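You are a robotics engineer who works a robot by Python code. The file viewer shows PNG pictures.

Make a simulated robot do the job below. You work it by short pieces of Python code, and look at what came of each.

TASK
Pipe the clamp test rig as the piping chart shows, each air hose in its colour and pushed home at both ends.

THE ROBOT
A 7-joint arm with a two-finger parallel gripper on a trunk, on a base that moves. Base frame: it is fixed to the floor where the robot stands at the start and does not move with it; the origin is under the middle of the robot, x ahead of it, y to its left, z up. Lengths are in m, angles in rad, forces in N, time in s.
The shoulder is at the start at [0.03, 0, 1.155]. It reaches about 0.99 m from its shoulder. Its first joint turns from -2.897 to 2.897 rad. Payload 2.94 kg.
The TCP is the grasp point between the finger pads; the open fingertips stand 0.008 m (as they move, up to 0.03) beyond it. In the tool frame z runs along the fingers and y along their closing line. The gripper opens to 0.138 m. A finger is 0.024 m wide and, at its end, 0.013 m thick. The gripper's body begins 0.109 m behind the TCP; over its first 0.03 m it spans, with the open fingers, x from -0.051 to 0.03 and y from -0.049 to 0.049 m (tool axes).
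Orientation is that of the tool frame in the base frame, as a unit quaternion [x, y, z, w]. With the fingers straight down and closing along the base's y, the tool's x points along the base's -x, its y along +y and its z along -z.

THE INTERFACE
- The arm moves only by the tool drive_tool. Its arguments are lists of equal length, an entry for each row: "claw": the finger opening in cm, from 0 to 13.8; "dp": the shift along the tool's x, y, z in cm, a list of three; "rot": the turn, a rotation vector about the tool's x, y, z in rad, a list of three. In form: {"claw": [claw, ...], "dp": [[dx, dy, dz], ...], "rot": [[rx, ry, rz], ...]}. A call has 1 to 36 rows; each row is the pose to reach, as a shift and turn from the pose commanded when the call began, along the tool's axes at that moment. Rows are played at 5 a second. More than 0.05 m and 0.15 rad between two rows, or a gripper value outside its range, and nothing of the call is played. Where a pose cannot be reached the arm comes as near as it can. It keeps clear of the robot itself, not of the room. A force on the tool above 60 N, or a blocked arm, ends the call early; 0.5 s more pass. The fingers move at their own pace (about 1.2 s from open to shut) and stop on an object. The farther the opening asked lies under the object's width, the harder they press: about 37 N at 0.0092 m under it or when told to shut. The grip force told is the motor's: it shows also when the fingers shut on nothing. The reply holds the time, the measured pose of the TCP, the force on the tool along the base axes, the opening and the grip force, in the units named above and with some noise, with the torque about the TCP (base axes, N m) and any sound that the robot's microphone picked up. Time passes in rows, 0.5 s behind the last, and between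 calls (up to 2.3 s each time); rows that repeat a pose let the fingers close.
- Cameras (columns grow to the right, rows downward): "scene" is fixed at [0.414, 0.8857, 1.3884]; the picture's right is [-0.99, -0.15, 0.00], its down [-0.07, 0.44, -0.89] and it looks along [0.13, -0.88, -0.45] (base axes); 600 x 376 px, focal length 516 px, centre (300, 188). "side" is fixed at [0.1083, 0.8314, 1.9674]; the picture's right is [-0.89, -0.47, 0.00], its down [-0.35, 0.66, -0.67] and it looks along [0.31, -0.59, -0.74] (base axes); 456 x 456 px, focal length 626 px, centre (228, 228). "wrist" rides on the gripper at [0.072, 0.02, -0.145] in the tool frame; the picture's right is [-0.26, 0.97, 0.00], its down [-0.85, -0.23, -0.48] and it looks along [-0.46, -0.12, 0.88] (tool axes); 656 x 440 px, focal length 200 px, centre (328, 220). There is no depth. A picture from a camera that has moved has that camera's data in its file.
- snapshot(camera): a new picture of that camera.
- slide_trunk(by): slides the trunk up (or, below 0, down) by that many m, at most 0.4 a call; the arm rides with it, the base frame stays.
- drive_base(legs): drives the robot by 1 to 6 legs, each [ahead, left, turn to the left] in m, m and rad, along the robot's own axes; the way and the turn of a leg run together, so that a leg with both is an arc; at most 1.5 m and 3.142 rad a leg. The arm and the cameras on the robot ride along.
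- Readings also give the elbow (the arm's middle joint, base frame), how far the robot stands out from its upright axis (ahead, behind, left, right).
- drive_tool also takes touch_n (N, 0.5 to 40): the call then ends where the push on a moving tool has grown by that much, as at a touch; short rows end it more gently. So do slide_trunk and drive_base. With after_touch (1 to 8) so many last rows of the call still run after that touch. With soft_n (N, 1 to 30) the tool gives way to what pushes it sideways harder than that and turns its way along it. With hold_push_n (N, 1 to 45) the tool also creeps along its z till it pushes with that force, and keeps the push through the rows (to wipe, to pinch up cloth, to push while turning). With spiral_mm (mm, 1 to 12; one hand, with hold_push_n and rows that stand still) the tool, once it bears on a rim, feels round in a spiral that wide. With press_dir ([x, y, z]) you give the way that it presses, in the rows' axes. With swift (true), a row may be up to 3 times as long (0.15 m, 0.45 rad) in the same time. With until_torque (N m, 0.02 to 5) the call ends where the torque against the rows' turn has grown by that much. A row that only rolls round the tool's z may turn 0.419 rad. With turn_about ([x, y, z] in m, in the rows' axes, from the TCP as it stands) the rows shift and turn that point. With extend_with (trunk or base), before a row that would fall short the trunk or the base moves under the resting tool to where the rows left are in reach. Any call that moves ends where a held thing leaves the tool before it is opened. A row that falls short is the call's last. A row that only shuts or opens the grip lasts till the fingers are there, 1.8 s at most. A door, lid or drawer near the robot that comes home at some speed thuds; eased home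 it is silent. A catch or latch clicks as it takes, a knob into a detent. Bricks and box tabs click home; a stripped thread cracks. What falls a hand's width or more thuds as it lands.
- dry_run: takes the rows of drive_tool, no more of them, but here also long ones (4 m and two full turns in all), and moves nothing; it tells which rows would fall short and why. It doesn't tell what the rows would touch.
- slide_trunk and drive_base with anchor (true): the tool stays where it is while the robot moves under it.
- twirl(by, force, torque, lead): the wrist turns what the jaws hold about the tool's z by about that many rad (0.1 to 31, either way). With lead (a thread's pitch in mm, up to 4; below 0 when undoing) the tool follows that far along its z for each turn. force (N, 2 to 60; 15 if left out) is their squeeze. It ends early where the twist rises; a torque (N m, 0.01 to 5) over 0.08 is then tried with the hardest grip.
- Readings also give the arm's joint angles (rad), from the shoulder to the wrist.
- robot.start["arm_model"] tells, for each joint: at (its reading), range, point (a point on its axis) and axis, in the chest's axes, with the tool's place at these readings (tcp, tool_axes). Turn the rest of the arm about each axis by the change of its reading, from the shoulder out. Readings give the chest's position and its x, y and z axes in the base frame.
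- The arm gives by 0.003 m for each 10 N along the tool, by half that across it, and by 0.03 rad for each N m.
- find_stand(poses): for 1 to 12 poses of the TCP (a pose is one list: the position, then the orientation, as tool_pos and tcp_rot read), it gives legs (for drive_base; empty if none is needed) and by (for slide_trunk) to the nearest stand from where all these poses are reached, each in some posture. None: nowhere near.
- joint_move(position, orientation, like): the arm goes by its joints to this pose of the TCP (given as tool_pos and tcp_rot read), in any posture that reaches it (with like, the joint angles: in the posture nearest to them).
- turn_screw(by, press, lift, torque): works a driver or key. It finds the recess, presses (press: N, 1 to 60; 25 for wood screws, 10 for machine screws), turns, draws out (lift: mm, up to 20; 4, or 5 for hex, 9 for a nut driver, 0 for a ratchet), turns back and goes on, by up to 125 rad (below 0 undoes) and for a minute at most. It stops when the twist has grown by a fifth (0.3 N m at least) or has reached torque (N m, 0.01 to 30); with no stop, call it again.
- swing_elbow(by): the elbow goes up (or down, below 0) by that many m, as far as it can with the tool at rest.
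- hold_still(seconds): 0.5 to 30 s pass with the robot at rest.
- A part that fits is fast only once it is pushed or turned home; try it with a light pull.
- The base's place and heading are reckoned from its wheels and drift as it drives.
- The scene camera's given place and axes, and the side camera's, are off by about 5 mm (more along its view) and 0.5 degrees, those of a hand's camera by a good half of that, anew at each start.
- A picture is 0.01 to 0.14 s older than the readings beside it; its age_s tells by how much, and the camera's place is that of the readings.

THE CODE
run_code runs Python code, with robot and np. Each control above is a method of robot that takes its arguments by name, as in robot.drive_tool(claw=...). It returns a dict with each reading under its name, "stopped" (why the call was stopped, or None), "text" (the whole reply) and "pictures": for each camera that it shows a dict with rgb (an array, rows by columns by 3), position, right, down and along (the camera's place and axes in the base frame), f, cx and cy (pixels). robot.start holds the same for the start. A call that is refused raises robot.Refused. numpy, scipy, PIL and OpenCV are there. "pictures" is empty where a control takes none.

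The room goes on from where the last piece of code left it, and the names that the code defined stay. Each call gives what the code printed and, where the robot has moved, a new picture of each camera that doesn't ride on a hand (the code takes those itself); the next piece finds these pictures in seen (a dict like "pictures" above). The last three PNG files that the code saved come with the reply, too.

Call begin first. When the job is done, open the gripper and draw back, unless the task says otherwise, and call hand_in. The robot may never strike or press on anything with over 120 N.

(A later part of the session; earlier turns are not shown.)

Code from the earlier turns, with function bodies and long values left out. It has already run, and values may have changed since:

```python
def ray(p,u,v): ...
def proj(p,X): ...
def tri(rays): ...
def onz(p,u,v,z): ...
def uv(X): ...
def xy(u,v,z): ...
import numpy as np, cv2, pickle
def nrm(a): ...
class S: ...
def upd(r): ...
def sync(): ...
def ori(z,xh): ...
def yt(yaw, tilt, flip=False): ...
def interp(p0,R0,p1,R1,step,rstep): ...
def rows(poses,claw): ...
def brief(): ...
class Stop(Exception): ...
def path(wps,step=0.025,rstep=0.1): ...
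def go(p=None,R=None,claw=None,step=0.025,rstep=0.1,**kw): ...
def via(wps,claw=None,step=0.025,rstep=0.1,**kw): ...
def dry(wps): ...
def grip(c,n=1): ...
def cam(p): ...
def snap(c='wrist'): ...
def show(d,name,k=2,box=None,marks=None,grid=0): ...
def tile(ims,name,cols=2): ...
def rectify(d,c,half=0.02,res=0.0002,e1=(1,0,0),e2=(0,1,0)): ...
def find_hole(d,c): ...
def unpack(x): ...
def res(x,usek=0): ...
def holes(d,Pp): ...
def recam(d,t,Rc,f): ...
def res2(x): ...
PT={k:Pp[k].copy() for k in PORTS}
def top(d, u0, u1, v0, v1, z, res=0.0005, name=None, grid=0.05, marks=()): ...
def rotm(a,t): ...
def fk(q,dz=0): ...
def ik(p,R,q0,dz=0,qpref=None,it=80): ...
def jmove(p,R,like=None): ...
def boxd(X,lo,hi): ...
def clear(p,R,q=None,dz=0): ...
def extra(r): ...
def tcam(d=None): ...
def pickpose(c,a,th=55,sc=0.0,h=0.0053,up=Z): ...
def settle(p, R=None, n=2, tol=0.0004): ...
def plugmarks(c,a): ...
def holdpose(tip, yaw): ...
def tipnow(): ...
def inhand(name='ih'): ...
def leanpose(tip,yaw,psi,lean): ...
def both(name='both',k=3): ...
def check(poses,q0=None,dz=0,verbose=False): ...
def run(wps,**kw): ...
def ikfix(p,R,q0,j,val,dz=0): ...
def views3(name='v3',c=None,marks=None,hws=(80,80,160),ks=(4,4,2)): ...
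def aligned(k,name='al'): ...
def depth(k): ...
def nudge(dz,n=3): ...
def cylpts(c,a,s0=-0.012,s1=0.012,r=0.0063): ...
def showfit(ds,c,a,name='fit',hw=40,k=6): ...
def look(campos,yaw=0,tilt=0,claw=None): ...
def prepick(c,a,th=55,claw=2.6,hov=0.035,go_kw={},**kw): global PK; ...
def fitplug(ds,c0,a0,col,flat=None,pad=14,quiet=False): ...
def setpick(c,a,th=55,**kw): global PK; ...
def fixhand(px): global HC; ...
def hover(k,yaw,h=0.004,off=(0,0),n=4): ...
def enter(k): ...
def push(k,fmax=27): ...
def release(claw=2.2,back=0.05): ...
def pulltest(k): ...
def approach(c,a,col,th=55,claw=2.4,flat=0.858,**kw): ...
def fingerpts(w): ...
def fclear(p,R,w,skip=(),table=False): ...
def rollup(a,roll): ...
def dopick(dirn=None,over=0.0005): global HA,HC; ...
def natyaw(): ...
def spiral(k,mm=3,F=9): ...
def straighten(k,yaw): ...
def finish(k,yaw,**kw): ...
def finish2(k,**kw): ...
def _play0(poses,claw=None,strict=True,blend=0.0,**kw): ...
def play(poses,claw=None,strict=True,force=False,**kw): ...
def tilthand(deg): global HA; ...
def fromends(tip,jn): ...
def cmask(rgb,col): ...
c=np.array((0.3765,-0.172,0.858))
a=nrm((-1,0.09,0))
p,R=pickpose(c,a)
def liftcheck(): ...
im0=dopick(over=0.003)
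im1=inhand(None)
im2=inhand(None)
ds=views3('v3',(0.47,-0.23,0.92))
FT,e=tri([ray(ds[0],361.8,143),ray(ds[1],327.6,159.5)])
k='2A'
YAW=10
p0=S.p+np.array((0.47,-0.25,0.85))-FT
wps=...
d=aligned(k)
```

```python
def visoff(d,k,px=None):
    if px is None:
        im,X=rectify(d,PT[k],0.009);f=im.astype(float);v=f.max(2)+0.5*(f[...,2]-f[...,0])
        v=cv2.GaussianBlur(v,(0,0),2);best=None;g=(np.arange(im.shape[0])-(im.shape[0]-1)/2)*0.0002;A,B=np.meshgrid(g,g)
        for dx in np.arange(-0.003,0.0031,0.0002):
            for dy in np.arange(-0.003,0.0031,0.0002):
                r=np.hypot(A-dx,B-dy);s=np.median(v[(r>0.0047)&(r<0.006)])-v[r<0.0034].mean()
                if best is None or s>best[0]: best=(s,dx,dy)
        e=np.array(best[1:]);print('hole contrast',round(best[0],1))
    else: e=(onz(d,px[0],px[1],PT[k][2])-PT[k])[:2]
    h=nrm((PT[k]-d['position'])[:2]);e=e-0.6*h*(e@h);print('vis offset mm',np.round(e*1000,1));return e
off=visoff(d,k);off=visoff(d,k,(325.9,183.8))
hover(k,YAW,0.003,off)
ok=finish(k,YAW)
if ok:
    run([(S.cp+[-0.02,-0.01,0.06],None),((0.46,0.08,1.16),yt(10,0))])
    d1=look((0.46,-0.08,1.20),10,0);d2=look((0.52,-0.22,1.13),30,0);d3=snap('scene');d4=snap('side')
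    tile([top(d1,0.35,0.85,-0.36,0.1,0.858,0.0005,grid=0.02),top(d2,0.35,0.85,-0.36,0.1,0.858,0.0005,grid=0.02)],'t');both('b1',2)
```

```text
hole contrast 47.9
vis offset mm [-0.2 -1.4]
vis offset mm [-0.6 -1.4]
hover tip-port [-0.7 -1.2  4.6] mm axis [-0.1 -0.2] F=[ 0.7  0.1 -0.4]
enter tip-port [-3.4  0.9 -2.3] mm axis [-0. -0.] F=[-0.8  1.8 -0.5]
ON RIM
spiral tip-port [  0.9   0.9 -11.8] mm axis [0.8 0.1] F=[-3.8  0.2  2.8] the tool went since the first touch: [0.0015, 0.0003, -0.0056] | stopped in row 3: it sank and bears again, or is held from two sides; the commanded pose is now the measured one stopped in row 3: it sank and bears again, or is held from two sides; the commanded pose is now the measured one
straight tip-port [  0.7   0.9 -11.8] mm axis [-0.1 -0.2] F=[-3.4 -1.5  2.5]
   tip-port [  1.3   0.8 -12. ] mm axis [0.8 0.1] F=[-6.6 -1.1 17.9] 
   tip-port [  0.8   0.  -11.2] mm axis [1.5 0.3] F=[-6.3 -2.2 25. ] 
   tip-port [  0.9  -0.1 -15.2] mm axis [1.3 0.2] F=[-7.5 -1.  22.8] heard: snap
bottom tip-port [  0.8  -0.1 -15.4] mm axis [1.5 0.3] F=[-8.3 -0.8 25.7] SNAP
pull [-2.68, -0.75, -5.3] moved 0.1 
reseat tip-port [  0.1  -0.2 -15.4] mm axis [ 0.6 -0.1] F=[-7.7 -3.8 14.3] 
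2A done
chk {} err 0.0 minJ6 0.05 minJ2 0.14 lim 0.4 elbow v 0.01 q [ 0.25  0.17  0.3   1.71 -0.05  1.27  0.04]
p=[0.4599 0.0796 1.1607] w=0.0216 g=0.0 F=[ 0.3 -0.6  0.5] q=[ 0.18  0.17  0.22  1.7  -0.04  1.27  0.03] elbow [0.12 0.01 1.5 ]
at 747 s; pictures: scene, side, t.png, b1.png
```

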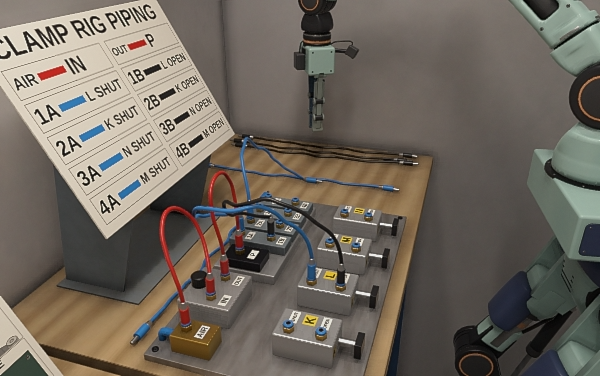

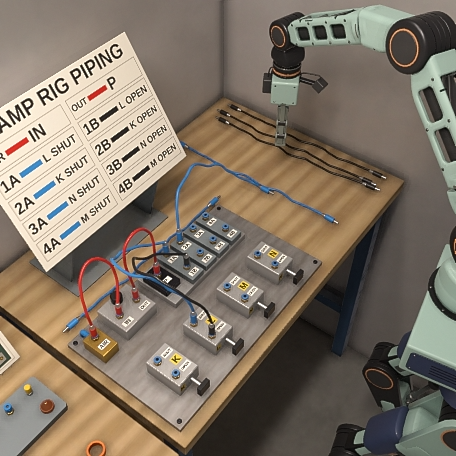

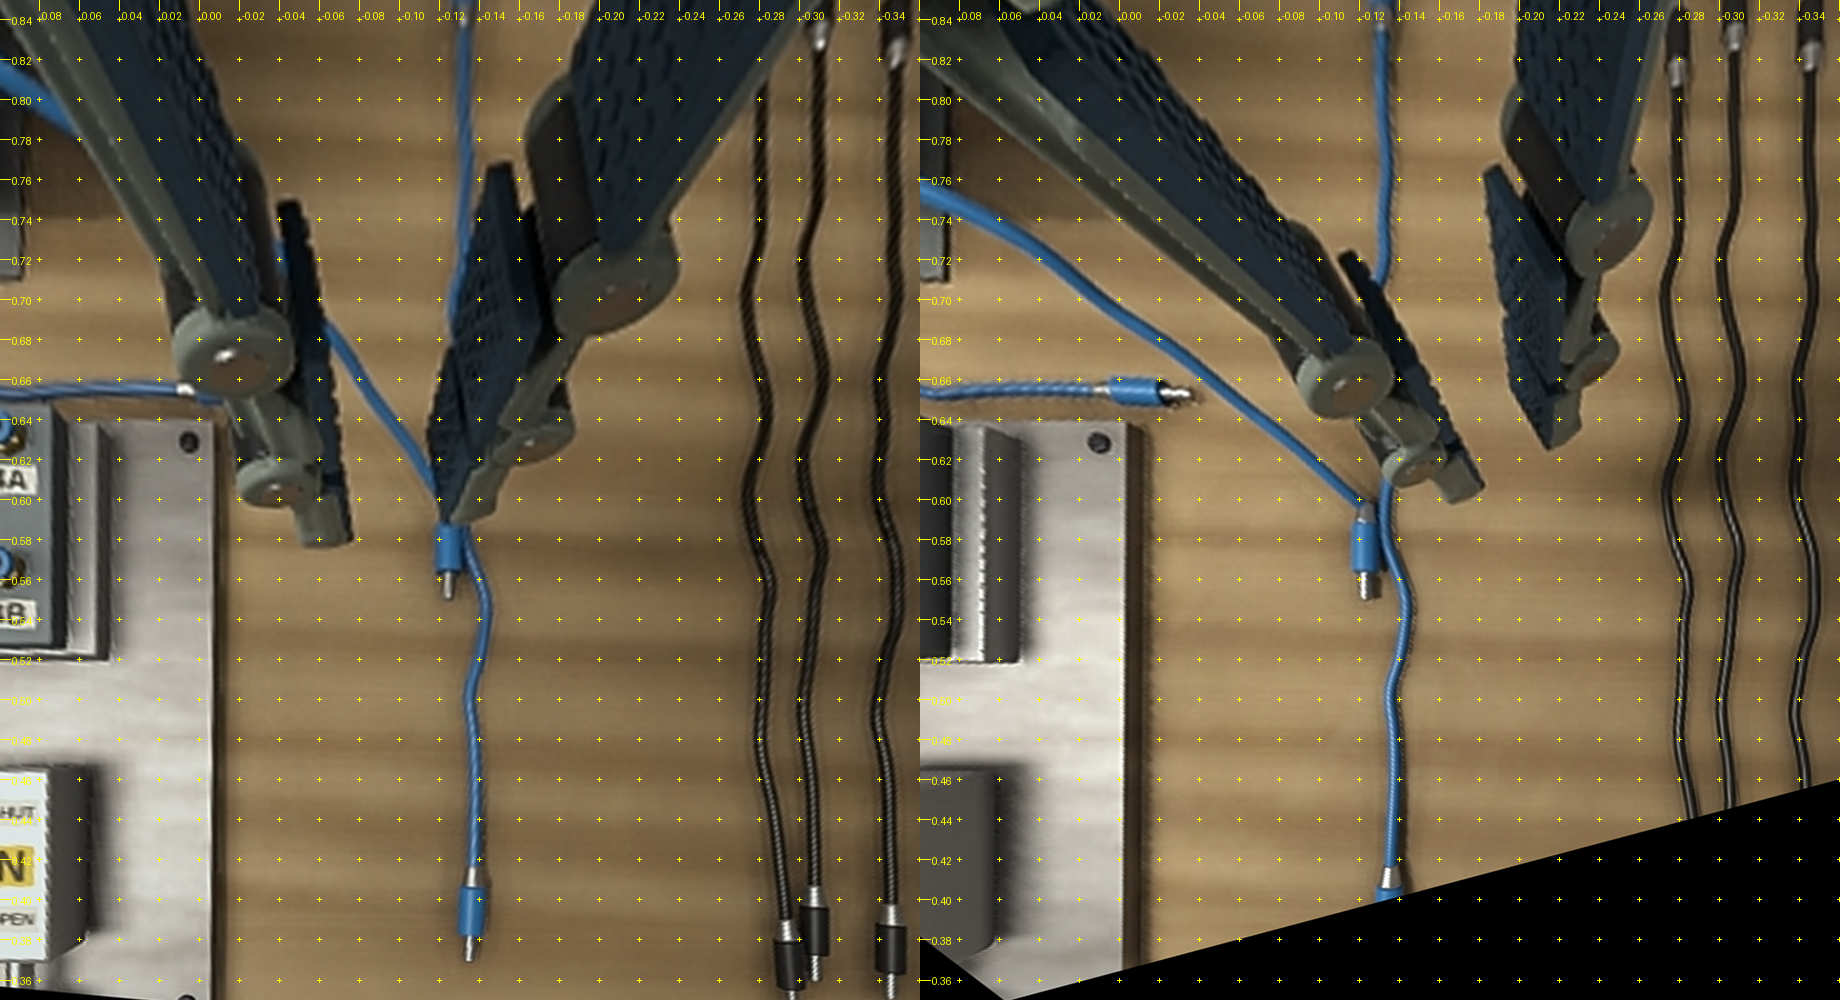

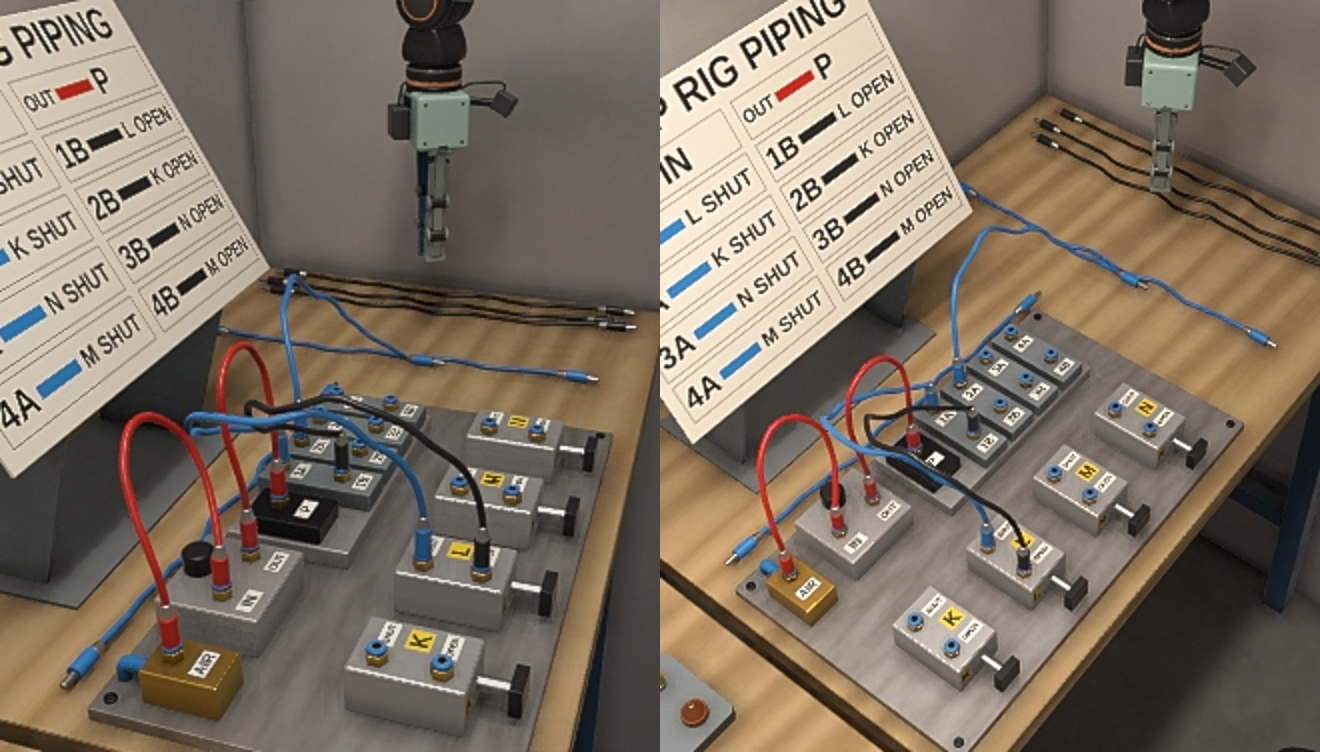

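```python
R=yt(0,0)
run([((0.522,-0.108,0.93),R),((0.522,-0.108,0.89),R)],claw=0.3)
go((0.522,-0.108,0.872),step=0.002,touch_n=3,strict=False);print(brief())
go(S.cp+[0,0,0.001],force=True)
go(S.cp+[0,-0.085,0],step=0.008,touch_n=6,strict=False);print(brief())
go(S.cp+[0,0.005,0.06],force=True)
d1=look((0.50,-0.15,1.12),0,0,claw=6);d2=look((0.56,-0.22,1.12),60,0)
tile([top(d1,0.33,0.73,-0.36,0.05,0.858,0.0005,grid=0.02),top(d2,0.33,0.73,-0.36,0.05,0.858,0.0005,grid=0.02)],'t')
c,a=fitplug([d1,d2],(0.576,-0.123,0.858),(-1,0,0),'blue',pad=8)
```

```text
chk {} err 0.0 minJ6 0.69 minJ2 0.61 lim 0.8 elbow v -0.1 q [ 0.42  0.69  0.05  1.76 -0.05  0.69 -0.19]
p=[ 0.5224 -0.1058  0.89  ] w=0.0032 g=0.1 F=[ 0.6  0.5 -0.1] q=[ 0.41  0.69  0.04  1.76 -0.04  0.69 -0.18] elbow [ 0.28 -0.05  1.41]
p=[ 0.5225 -0.1091  0.8773] w=0.0032 g=0.1 F=[-0.3 -0.5  1.3] q=[ 0.42  0.72  0.04  1.76 -0.04  0.66 -0.19]
p=[ 0.5224 -0.1948  0.8784] w=0.0032 g=0.0 F=[0.4 1.8 2. ] q=[ 0.58  0.76  0.04  1.66 -0.04  0.72 -0.35]
fit c [ 0.577  -0.123   0.8544] a [-0.9956  0.0258 -0.09  ] head 178.5 dip 5.2 score [ 0.81 -0.1 ]
at 762 s; pictures: scene, side, t.png
```

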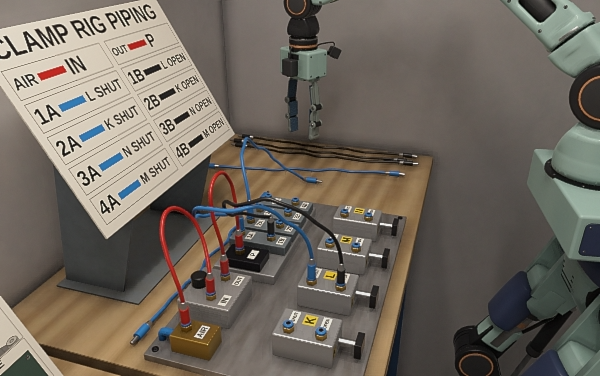

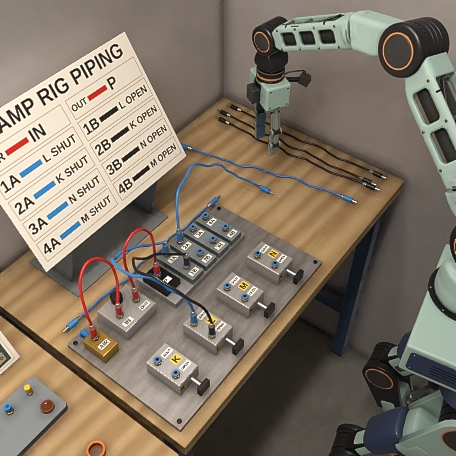

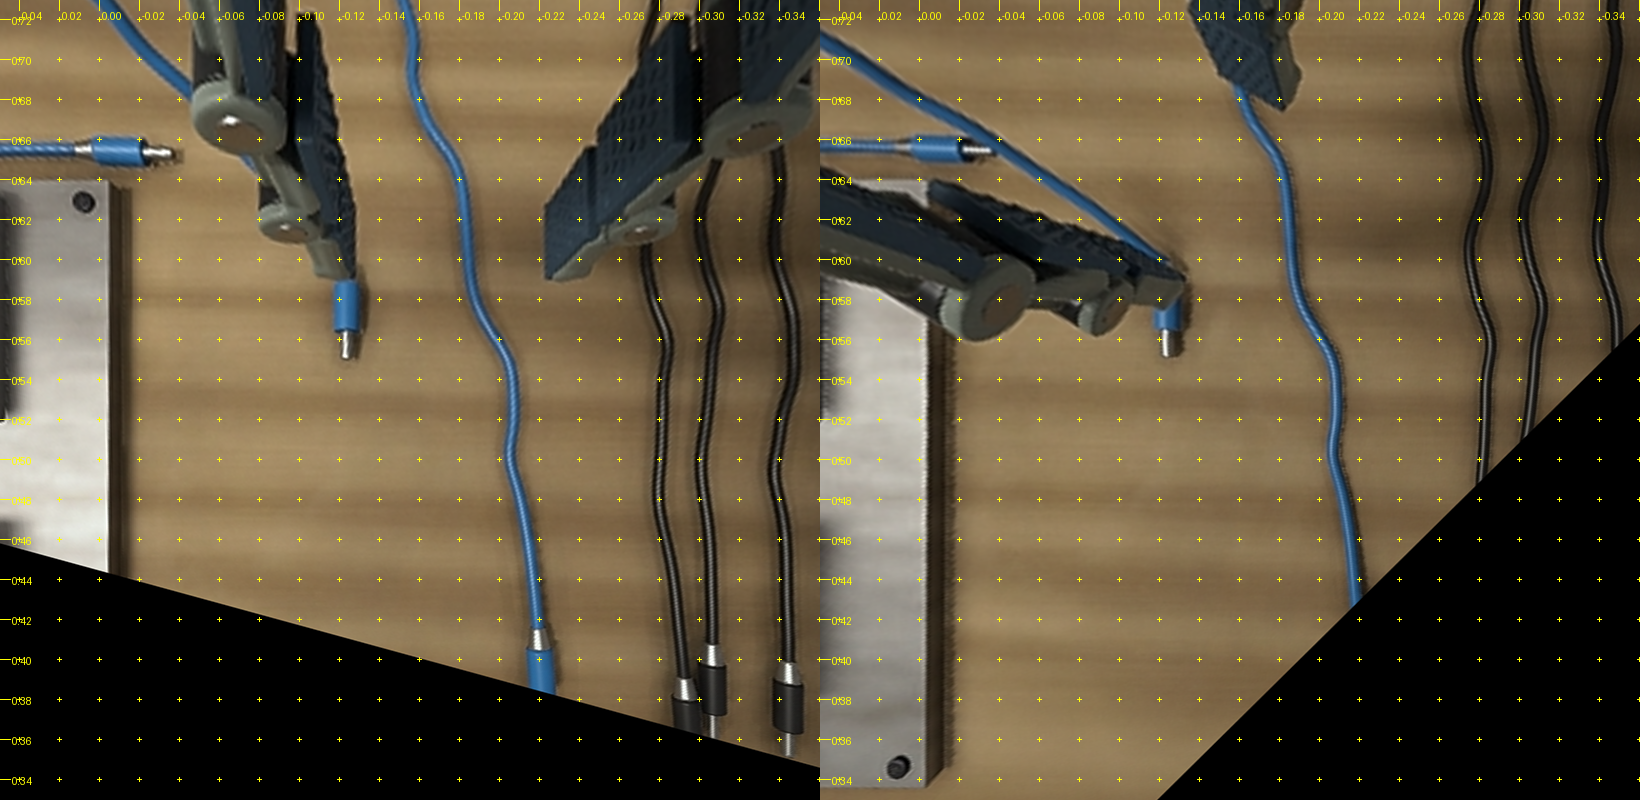

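```python
c=np.array((0.5765,-0.1232,0.858));a=nrm((-1,0,0))
setpick(c,a,15,sc=-0.006);run([(PK[2]+[0,0,0.04],PK[3])],claw=2.6)
im0=dopick(over=0.003);im1=inhand(None);liftcheck()
def heading(deg): return np.array([np.cos(np.deg2rad(deg)),np.sin(np.deg2rad(deg)),0])
def putdown(c,a,th,claw=2.6,**kw):
    p,R=pickpose(c,a,th,**kw);run([(p+[0,0,0.015],R)],step=0.01,rstep=0.06)
    go(S.cp-[0,0,0.018],step=0.002,touch_n=3,strict=False);_play0([(S.cp,S.cR)]*3,claw);go(S.cp+[0,0,0.05],step=0.01,force=True)
c=np.array((0.465,-0.12,0.858));a=heading(-135)
putdown(c,a,15,sc=-0.006)
upd(robot.hold_still(seconds=2));d1=snap()
tile([im0,im1,top(d1,0.40,0.56,-0.20,-0.04,0.858,0.00025,grid=0.02,marks=plugmarks(c,a))],'ih',3)
```

```text
chk {} err 0.0 minJ6 1.12 minJ2 0.82 lim 0.72 elbow v -0.1 q [ 0.37  0.96  0.02  1.15 -0.07  1.29 -0.17]
p=[ 0.5777 -0.1232  0.9219] w=0.026 g=0.3 F=[-0.7 -0.1  0.1] q=[ 0.37  0.95  0.01  1.16 -0.06  1.28 -0.18] elbow [ 0.34 -0.06  1.33]
down [-0.0002 -0.0006  0.0006]
p=[ 0.5773 -0.1239  0.881 ] w=0.0129 g=37.2 F=[ 0.2 -0.5  0.8] q=[ 0.37  1.01  0.01  1.17 -0.06  1.22 -0.17]
in hand [-0.0051  0.0006  0.0225] [ 0.9669 -0.0074  0.255 ]
chk {} err 0.0 minJ6 0.85 minJ2 0.67 lim 0.75 elbow v -0.06 q [ 0.38  0.67  0.09  1.81 -0.35  0.85 -0.67]
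p=[ 0.467  -0.1178  0.8959] w=0.0129 g=36.8 F=[ 0.  -0.1 -0.4] q=[ 0.36  0.68  0.08  1.8  -0.36  0.86 -0.66] elbow [ 0.28 -0.04  1.41]
at 782 s; pictures: scene, side, ih.png
```

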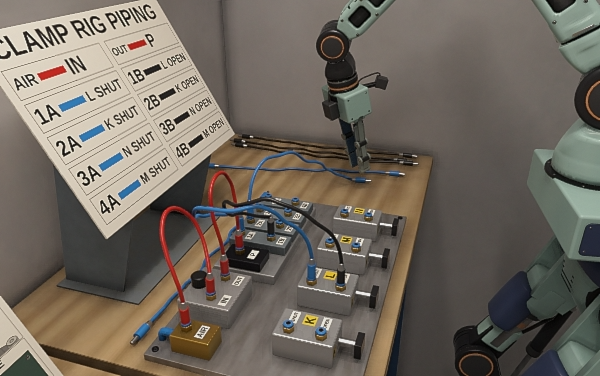

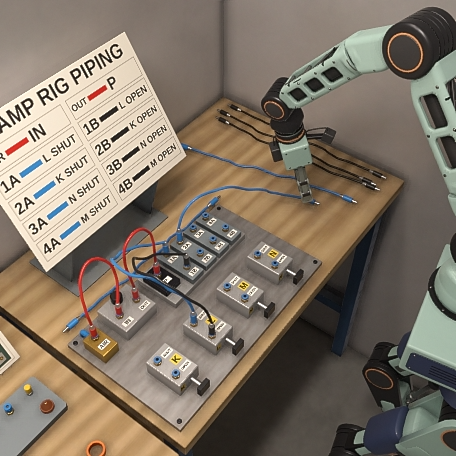

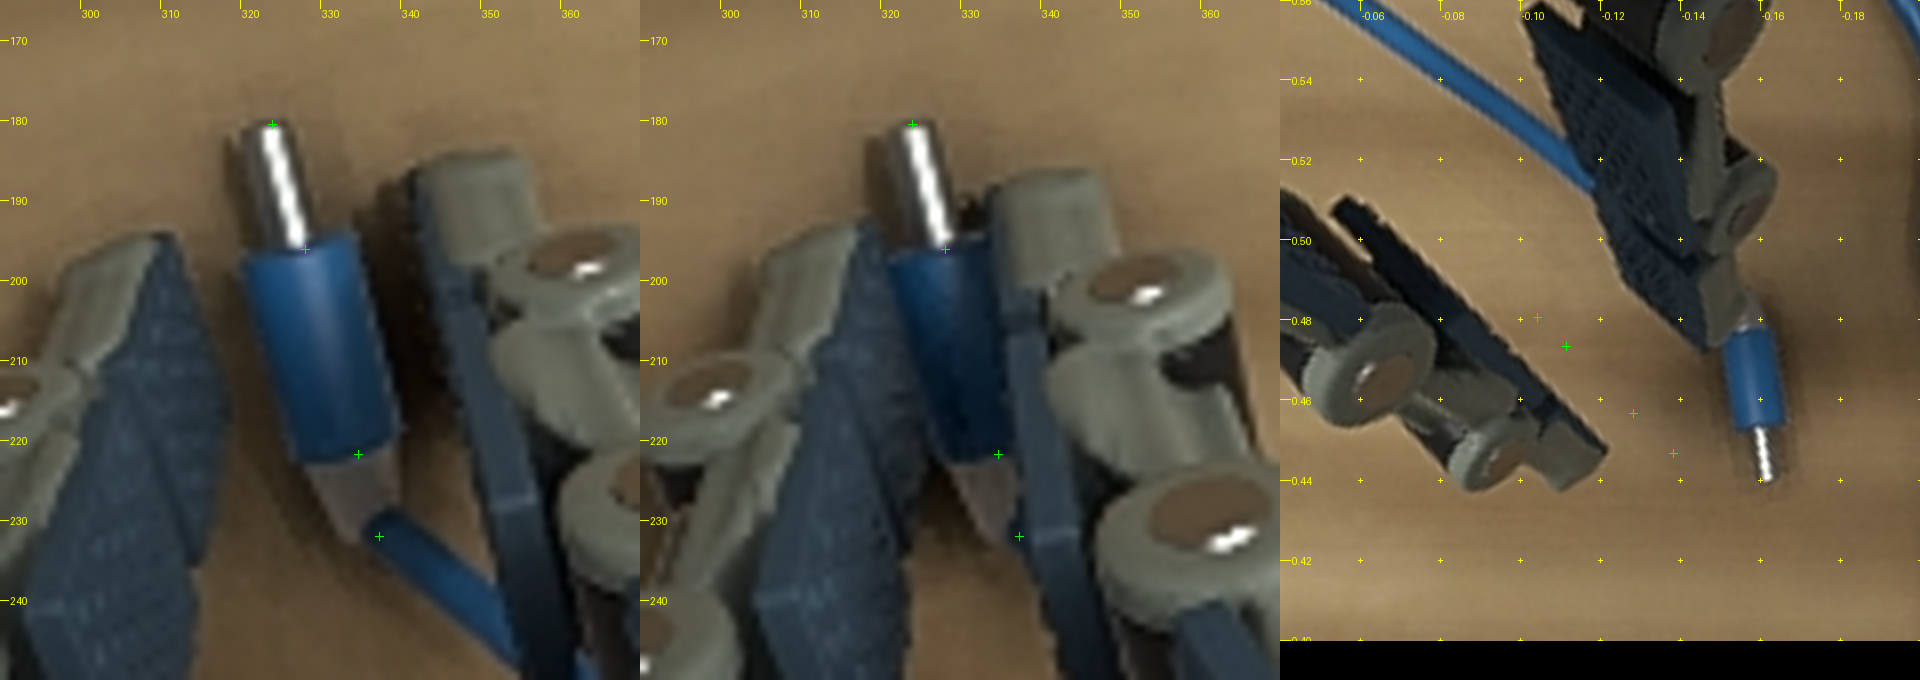

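```python
c,a=fromends((0.4398,-0.1615),(0.4875,-0.1555))
p,R=pickpose(c,a,48);run([(p+[0,0,0.07],R)])
d=approach(c,a,'blue',th=48,claw=2.6)
```

```text
chk {} err 0.0 minJ6 1.02 minJ2 0.65 lim 0.16 elbow v -0.06 q [ 0.33  1.14 -0.08  0.95 -0.2   1.85 -0.33]
p=[ 0.4754 -0.1551  0.9486] w=0.0255 g=0.0 F=[-0.2  0.3  0.3] q=[ 0.33  1.14 -0.08  0.96 -0.2   1.85 -0.34] elbow [ 0.37 -0.06  1.27]
p=[ 0.4783 -0.1572  0.9141] w=0.0255 g=0.0 F=[-0.4 -0.4 -0.9] q=[ 0.33  1.2  -0.08  0.93 -0.2   1.81 -0.33]
fit c [ 0.4677 -0.1588  0.858 ] a [-0.9887 -0.1502  0.    ] head -171.4 dip -0.0 score [0.75]
at 786 s; pictures: scene, side, pre.png
```

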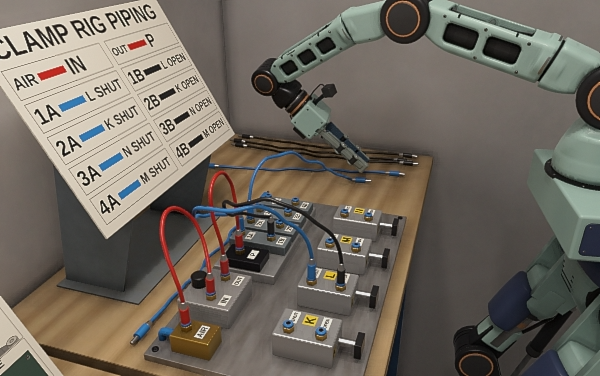

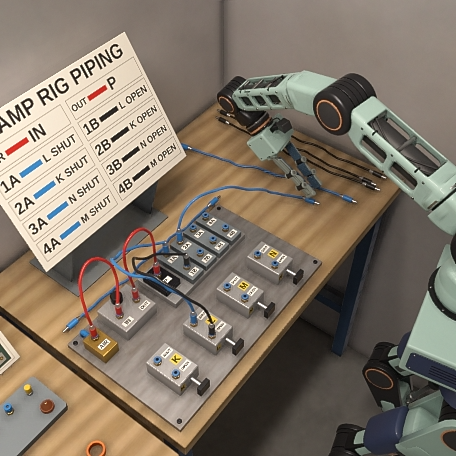

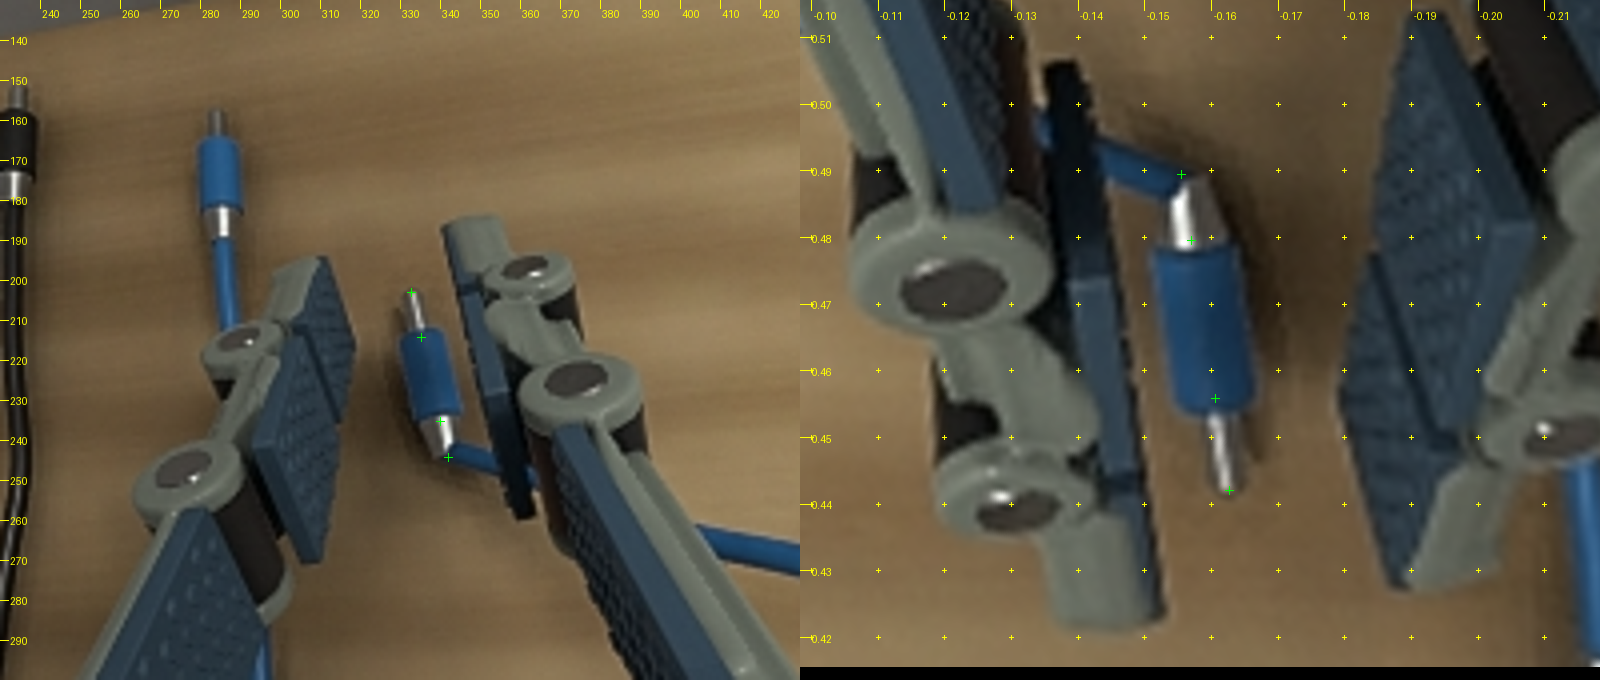

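```python
setpick(PK[0],PK[1],48,sc=0.0005)
im0=dopick(over=0.003);im1=inhand(None);liftcheck()
go(S.cp+[0,0.01,0.02],step=0.01)
wps=[((0.47,-0.08,1.02),yt(180,20,True)),((0.51,0.10,1.20),yt(0,0)),((0.53,0.28,1.22),yt(0,5)),((0.52,0.42,1.17),yt(-5,20))]
run(wps,step=0.012,rstep=0.06);upd(robot.hold_still(seconds=1))
im2=inhand(None);tile([im0,im1,im2],'ih',3);both('b1',2)
```

```text
down [ 0.0006 -0.0002 -0.0004]
p=[ 0.4786 -0.1574  0.8782] w=0.0128 g=36.4 F=[-0.7  0.1  1.1] q=[ 0.33  1.26 -0.08  0.92 -0.2   1.76 -0.33]
in hand [-0.0076  0.0001  0.0217] [ 0.6717 -0.0052  0.7408]
chk {} err 0.0 minJ6 1.25 minJ2 0.3 lim 0.3 elbow v -0.05 q [-0.6   0.59  0.09  1.1  -0.35  1.25  1.  ]
p=[0.5191 0.4216 1.1713] w=0.0128 g=36.6 F=[-0.2 -0.5 -0.2] q=[-0.62  0.59  0.07  1.09 -0.34  1.25  0.99] elbow [0.19 0.17 1.43]
at 810 s; pictures: scene, side, ih.png, b1.png
```

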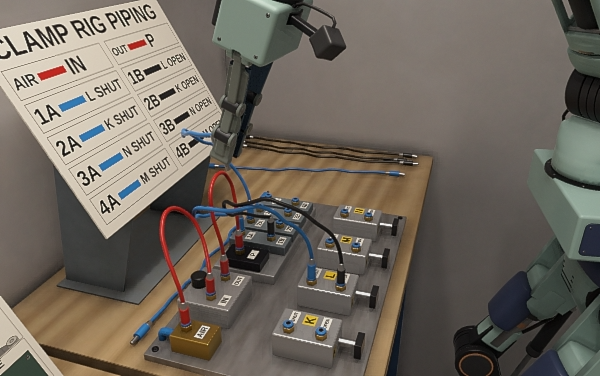

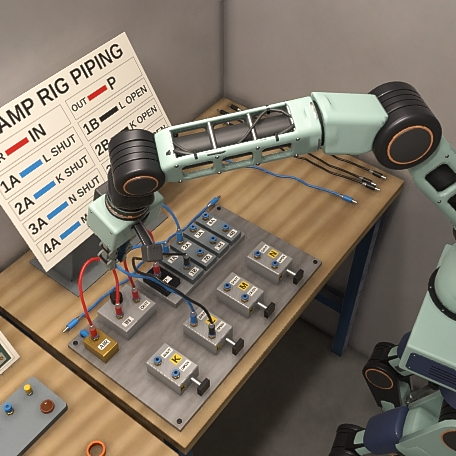

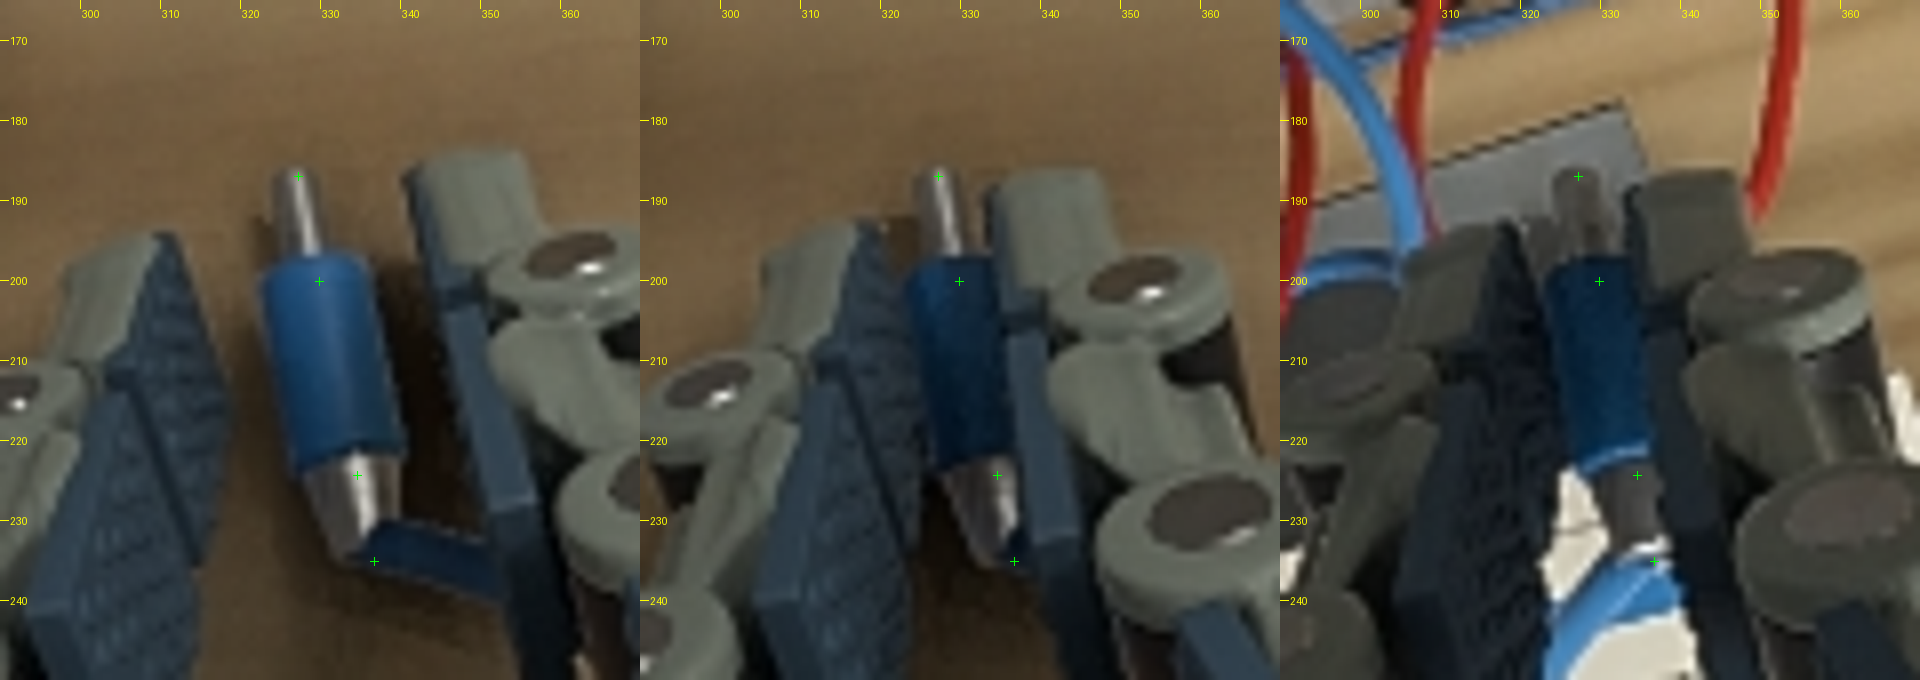

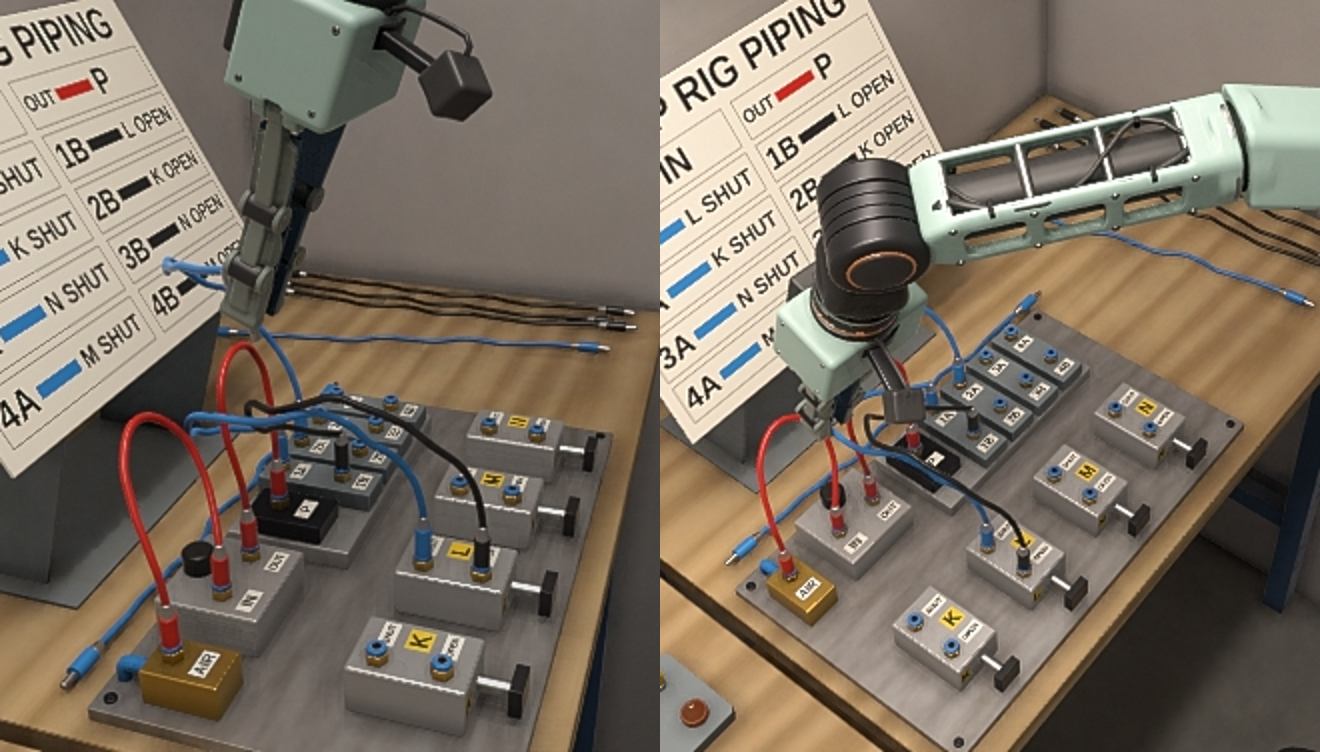

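```python
fixhand((327.0,186.2))
k='KS';YAW=-15
print(fclear(*holdpose(PT[k]+[0,0,-0.016],YAW),0.022,skip=(k,)))
wps=[holdpose((0.46,0.44,1.04),YAW),holdpose(PT[k]+[0,0,0.025],YAW)]
run(wps,step=0.01,rstep=0.06);hover(k,YAW)
d=aligned(k);off=visoff(d,k);both('b1',2)
```

```text
HC [-0.0069  0.0004  0.0221]
(0.0094, 10, 0.9099)
chk {} err 0.0 minJ6 0.84 minJ2 0.53 lim 0.86 elbow v 0.17 q [-1.11  0.7  -0.18  1.68 -0.87  0.84  2.03]
p=[0.4292 0.4322 0.9782] w=0.0128 g=36.8 F=[1.3 0.3 0.1] q=[-1.1   0.7  -0.17  1.68 -0.89  0.84  2.04] elbow [0.12 0.25 1.41]
hover tip-port [-0.4  0.2  3. ] mm axis [ 0. -0.] F=[-0.3 -0.5  0.5]
hole contrast 45.1
vis offset mm [-0.1  1.5]
at 816 s; pictures: scene, side, al.png, b1.png
```

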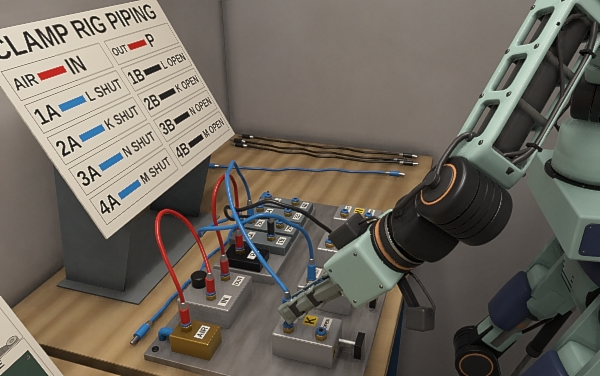

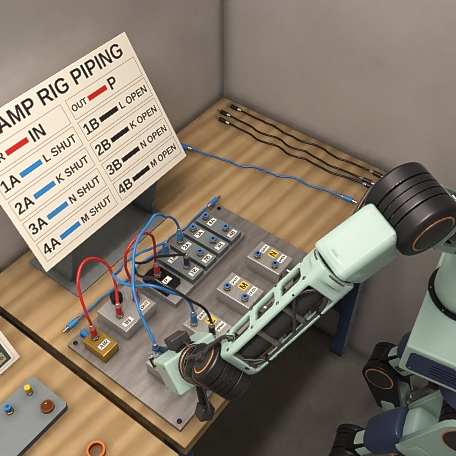

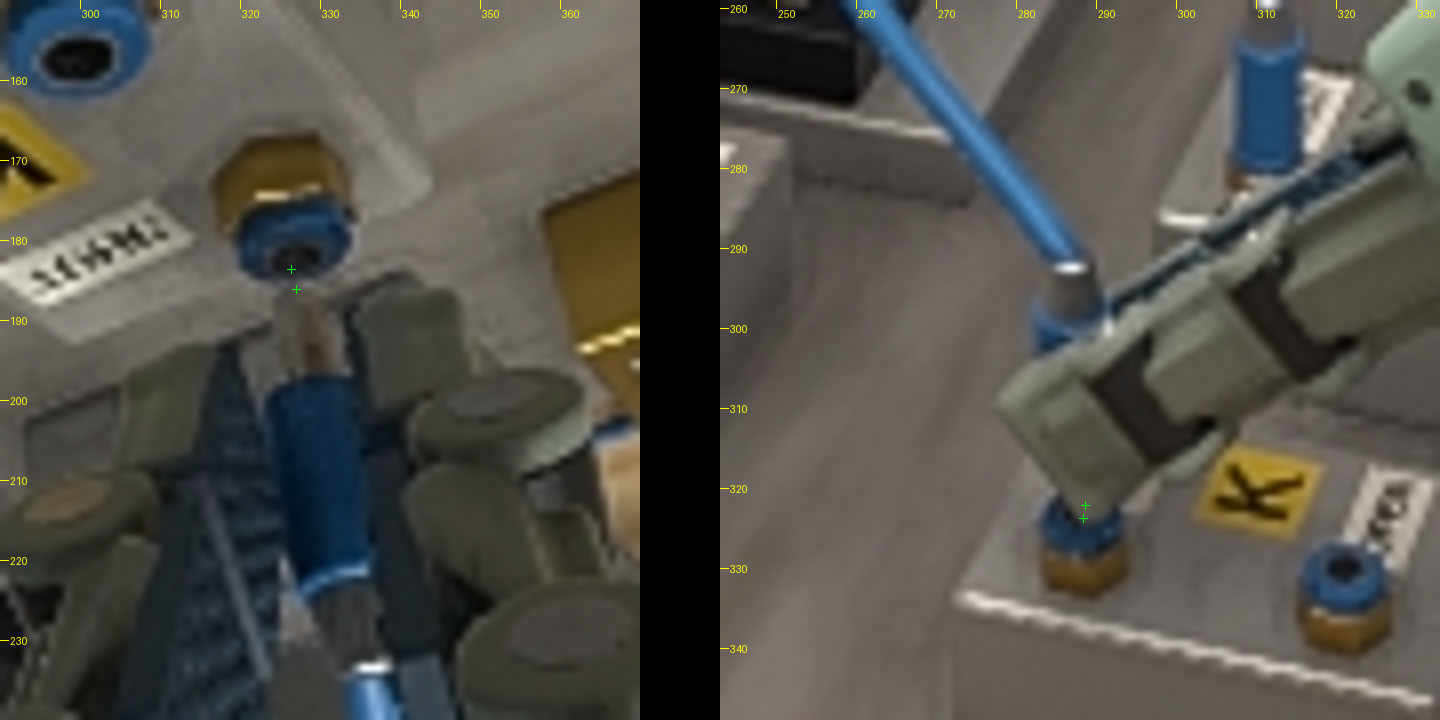

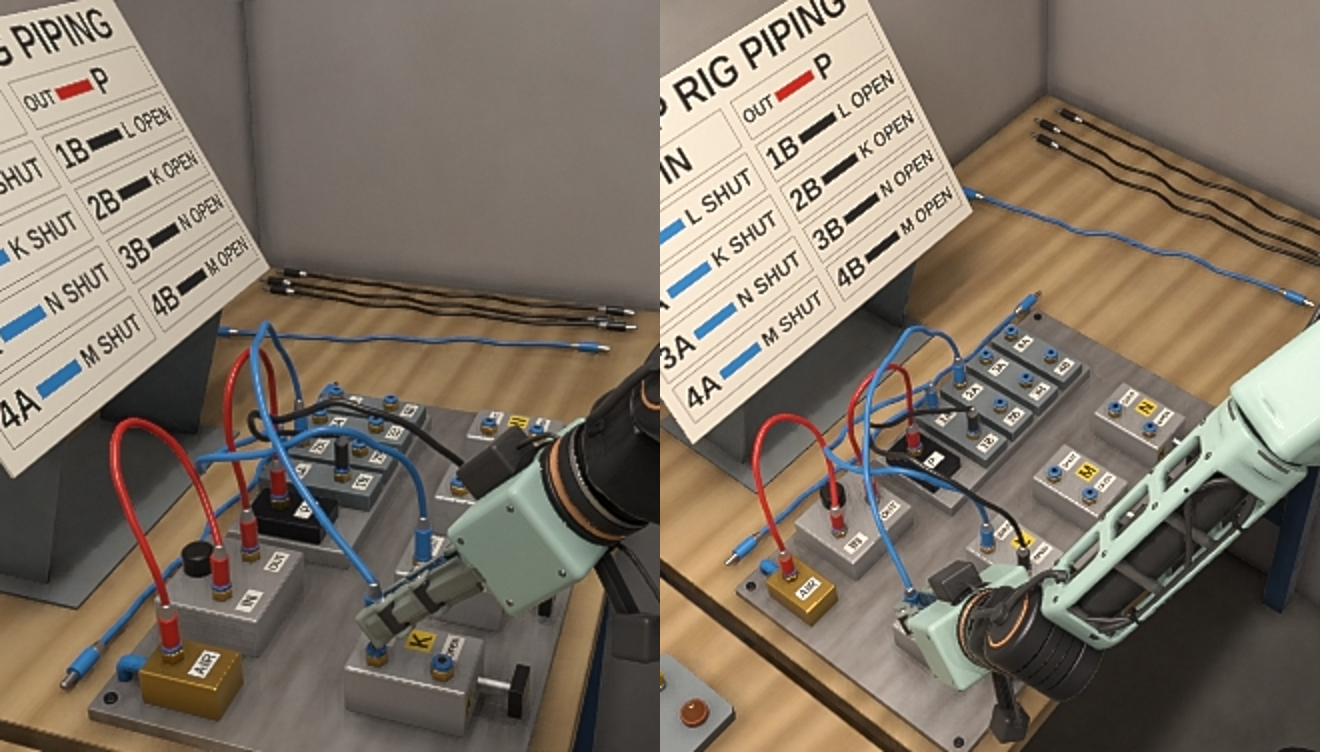

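```python
hover(k,YAW,0.003,off*0.6)
ok=finish(k,YAW)
if ok: run([(S.cp+[-0.01,0.0,0.06],None),((0.41,0.40,1.17),yt(0,10))])
both('b1',2)
```

```text
hover tip-port [-0.1  0.8  3.3] mm axis [ 0. -0.] F=[ 0.8 -1.   0.4]
enter tip-port [-1.5  1.5 -1.6] mm axis [-0.1 -0.1] F=[-1.8 -0.9  0.9]
ON RIM
spiral tip-port [-1.3  1.8 -8.9] mm axis [2.2 0.7] F=[-2.3 -1.1  2.5] the tool went since the first touch: [-0.0016, -0.0008, -0.0079] | stopped in row 3: it sank and bears again, or is held from two sides; the commanded pose is now the measured one stopped in row 3: it sank and bears again, or is held from two sides; the commanded pose is now the measured one
straight tip-port [-0.9  0.8 -9.2] mm axis [ 0.3 -0.2] F=[-1.8  0.   2.9]
   tip-port [ -1.9   1.8 -11.9] mm axis [ 0.4 -0. ] F=[-2.9 -1.7 12.2] heard: snap
bottom tip-port [ -0.2   1.3 -14.1] mm axis [ 0.8 -0.2] F=[-3.2 -2.3 18.2] SNAP
pull [-0.29, 0.03, -6.21] moved 0.2 
reseat tip-port [ -0.4   1.3 -14. ] mm axis [ 0.1 -0.2] F=[-7.3 -3.7 11.5] 
KS done
chk {} err 0.0 minJ6 0.91 minJ2 0.38 lim 0.74 elbow v 0.13 q [-0.65  0.39  0.09  1.39 -0.18  1.26  0.93]
p=[0.408  0.4011 1.1711] w=0.0219 g=0.1 F=[-0.   0.2  0.8] q=[-0.65  0.38  0.08  1.4  -0.17  1.25  0.92] elbow [0.14 0.13 1.48]
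at 839 s; pictures: scene, side, b1.png
```

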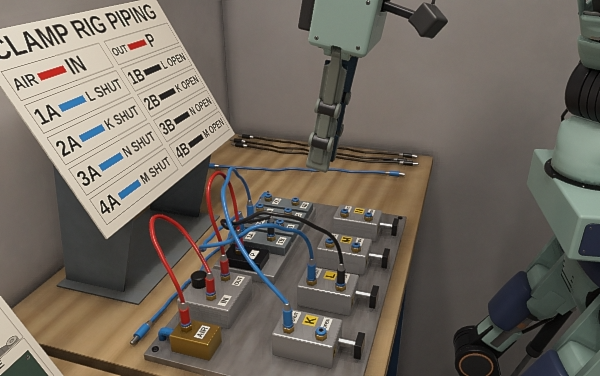

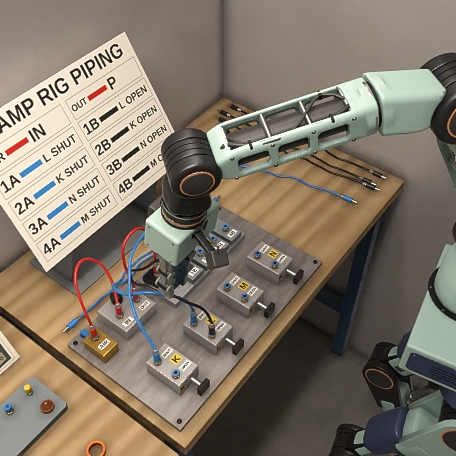

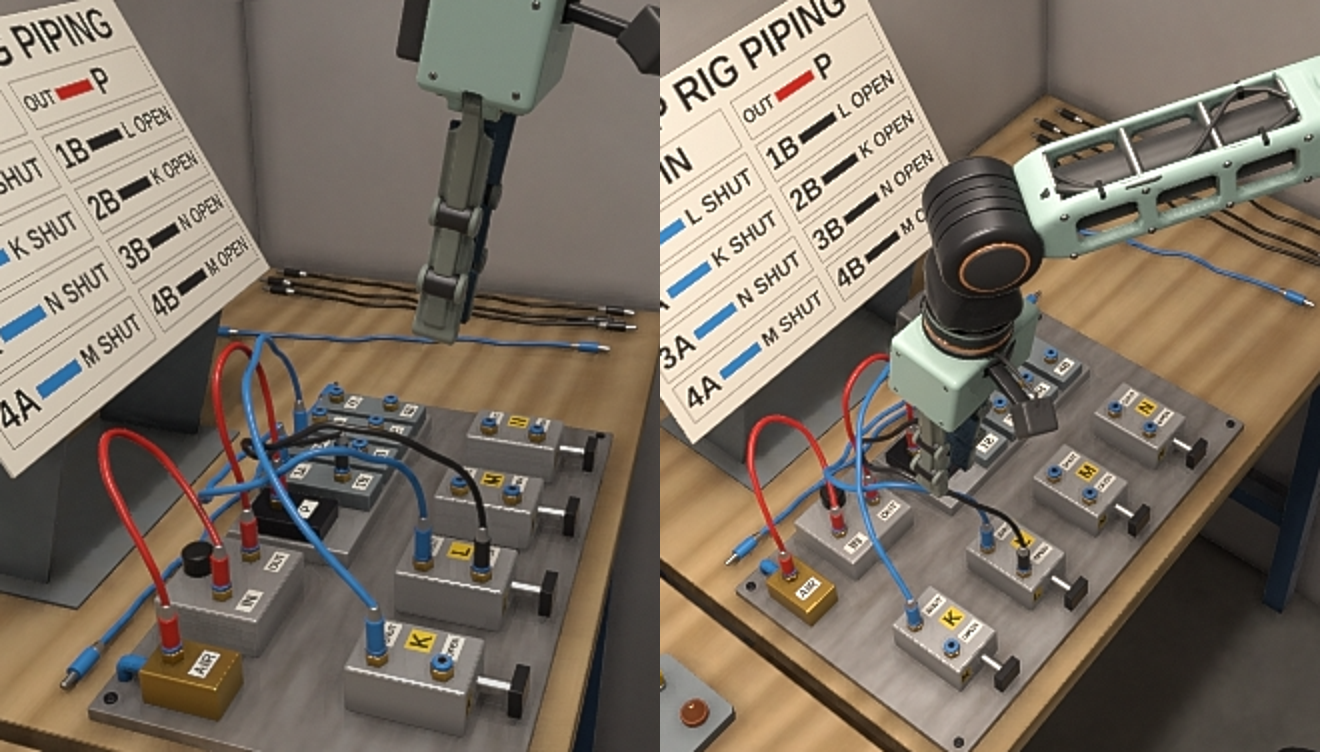

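```python
run([((0.46,0.15,1.19),yt(0,0)),((0.46,-0.15,1.08),yt(0,0))])
d1=look((0.37,-0.25,1.09),0,0);d2=look((0.37,-0.20,1.09),0,0)
tile([top(d1,0.32,0.48,-0.38,-0.18,0.858,0.00022,grid=0.01),top(d2,0.32,0.48,-0.38,-0.18,0.858,0.00022,grid=0.01)],'t')
```

```text
chk {} err 0.0 minJ6 1.08 minJ2 0.16 lim 0.64 elbow v -0.02 q [ 0.24  0.3  -0.32  1.79  0.1   1.08 -0.43]
p=[ 0.4609 -0.1512  1.0796] w=0.0219 g=0.1 F=[-0.8 -0.5  0.7] q=[ 0.26  0.3  -0.3   1.78  0.1   1.07 -0.43] elbow [ 0.16 -0.02  1.49]
at 849 s; pictures: scene, side, t.png
```

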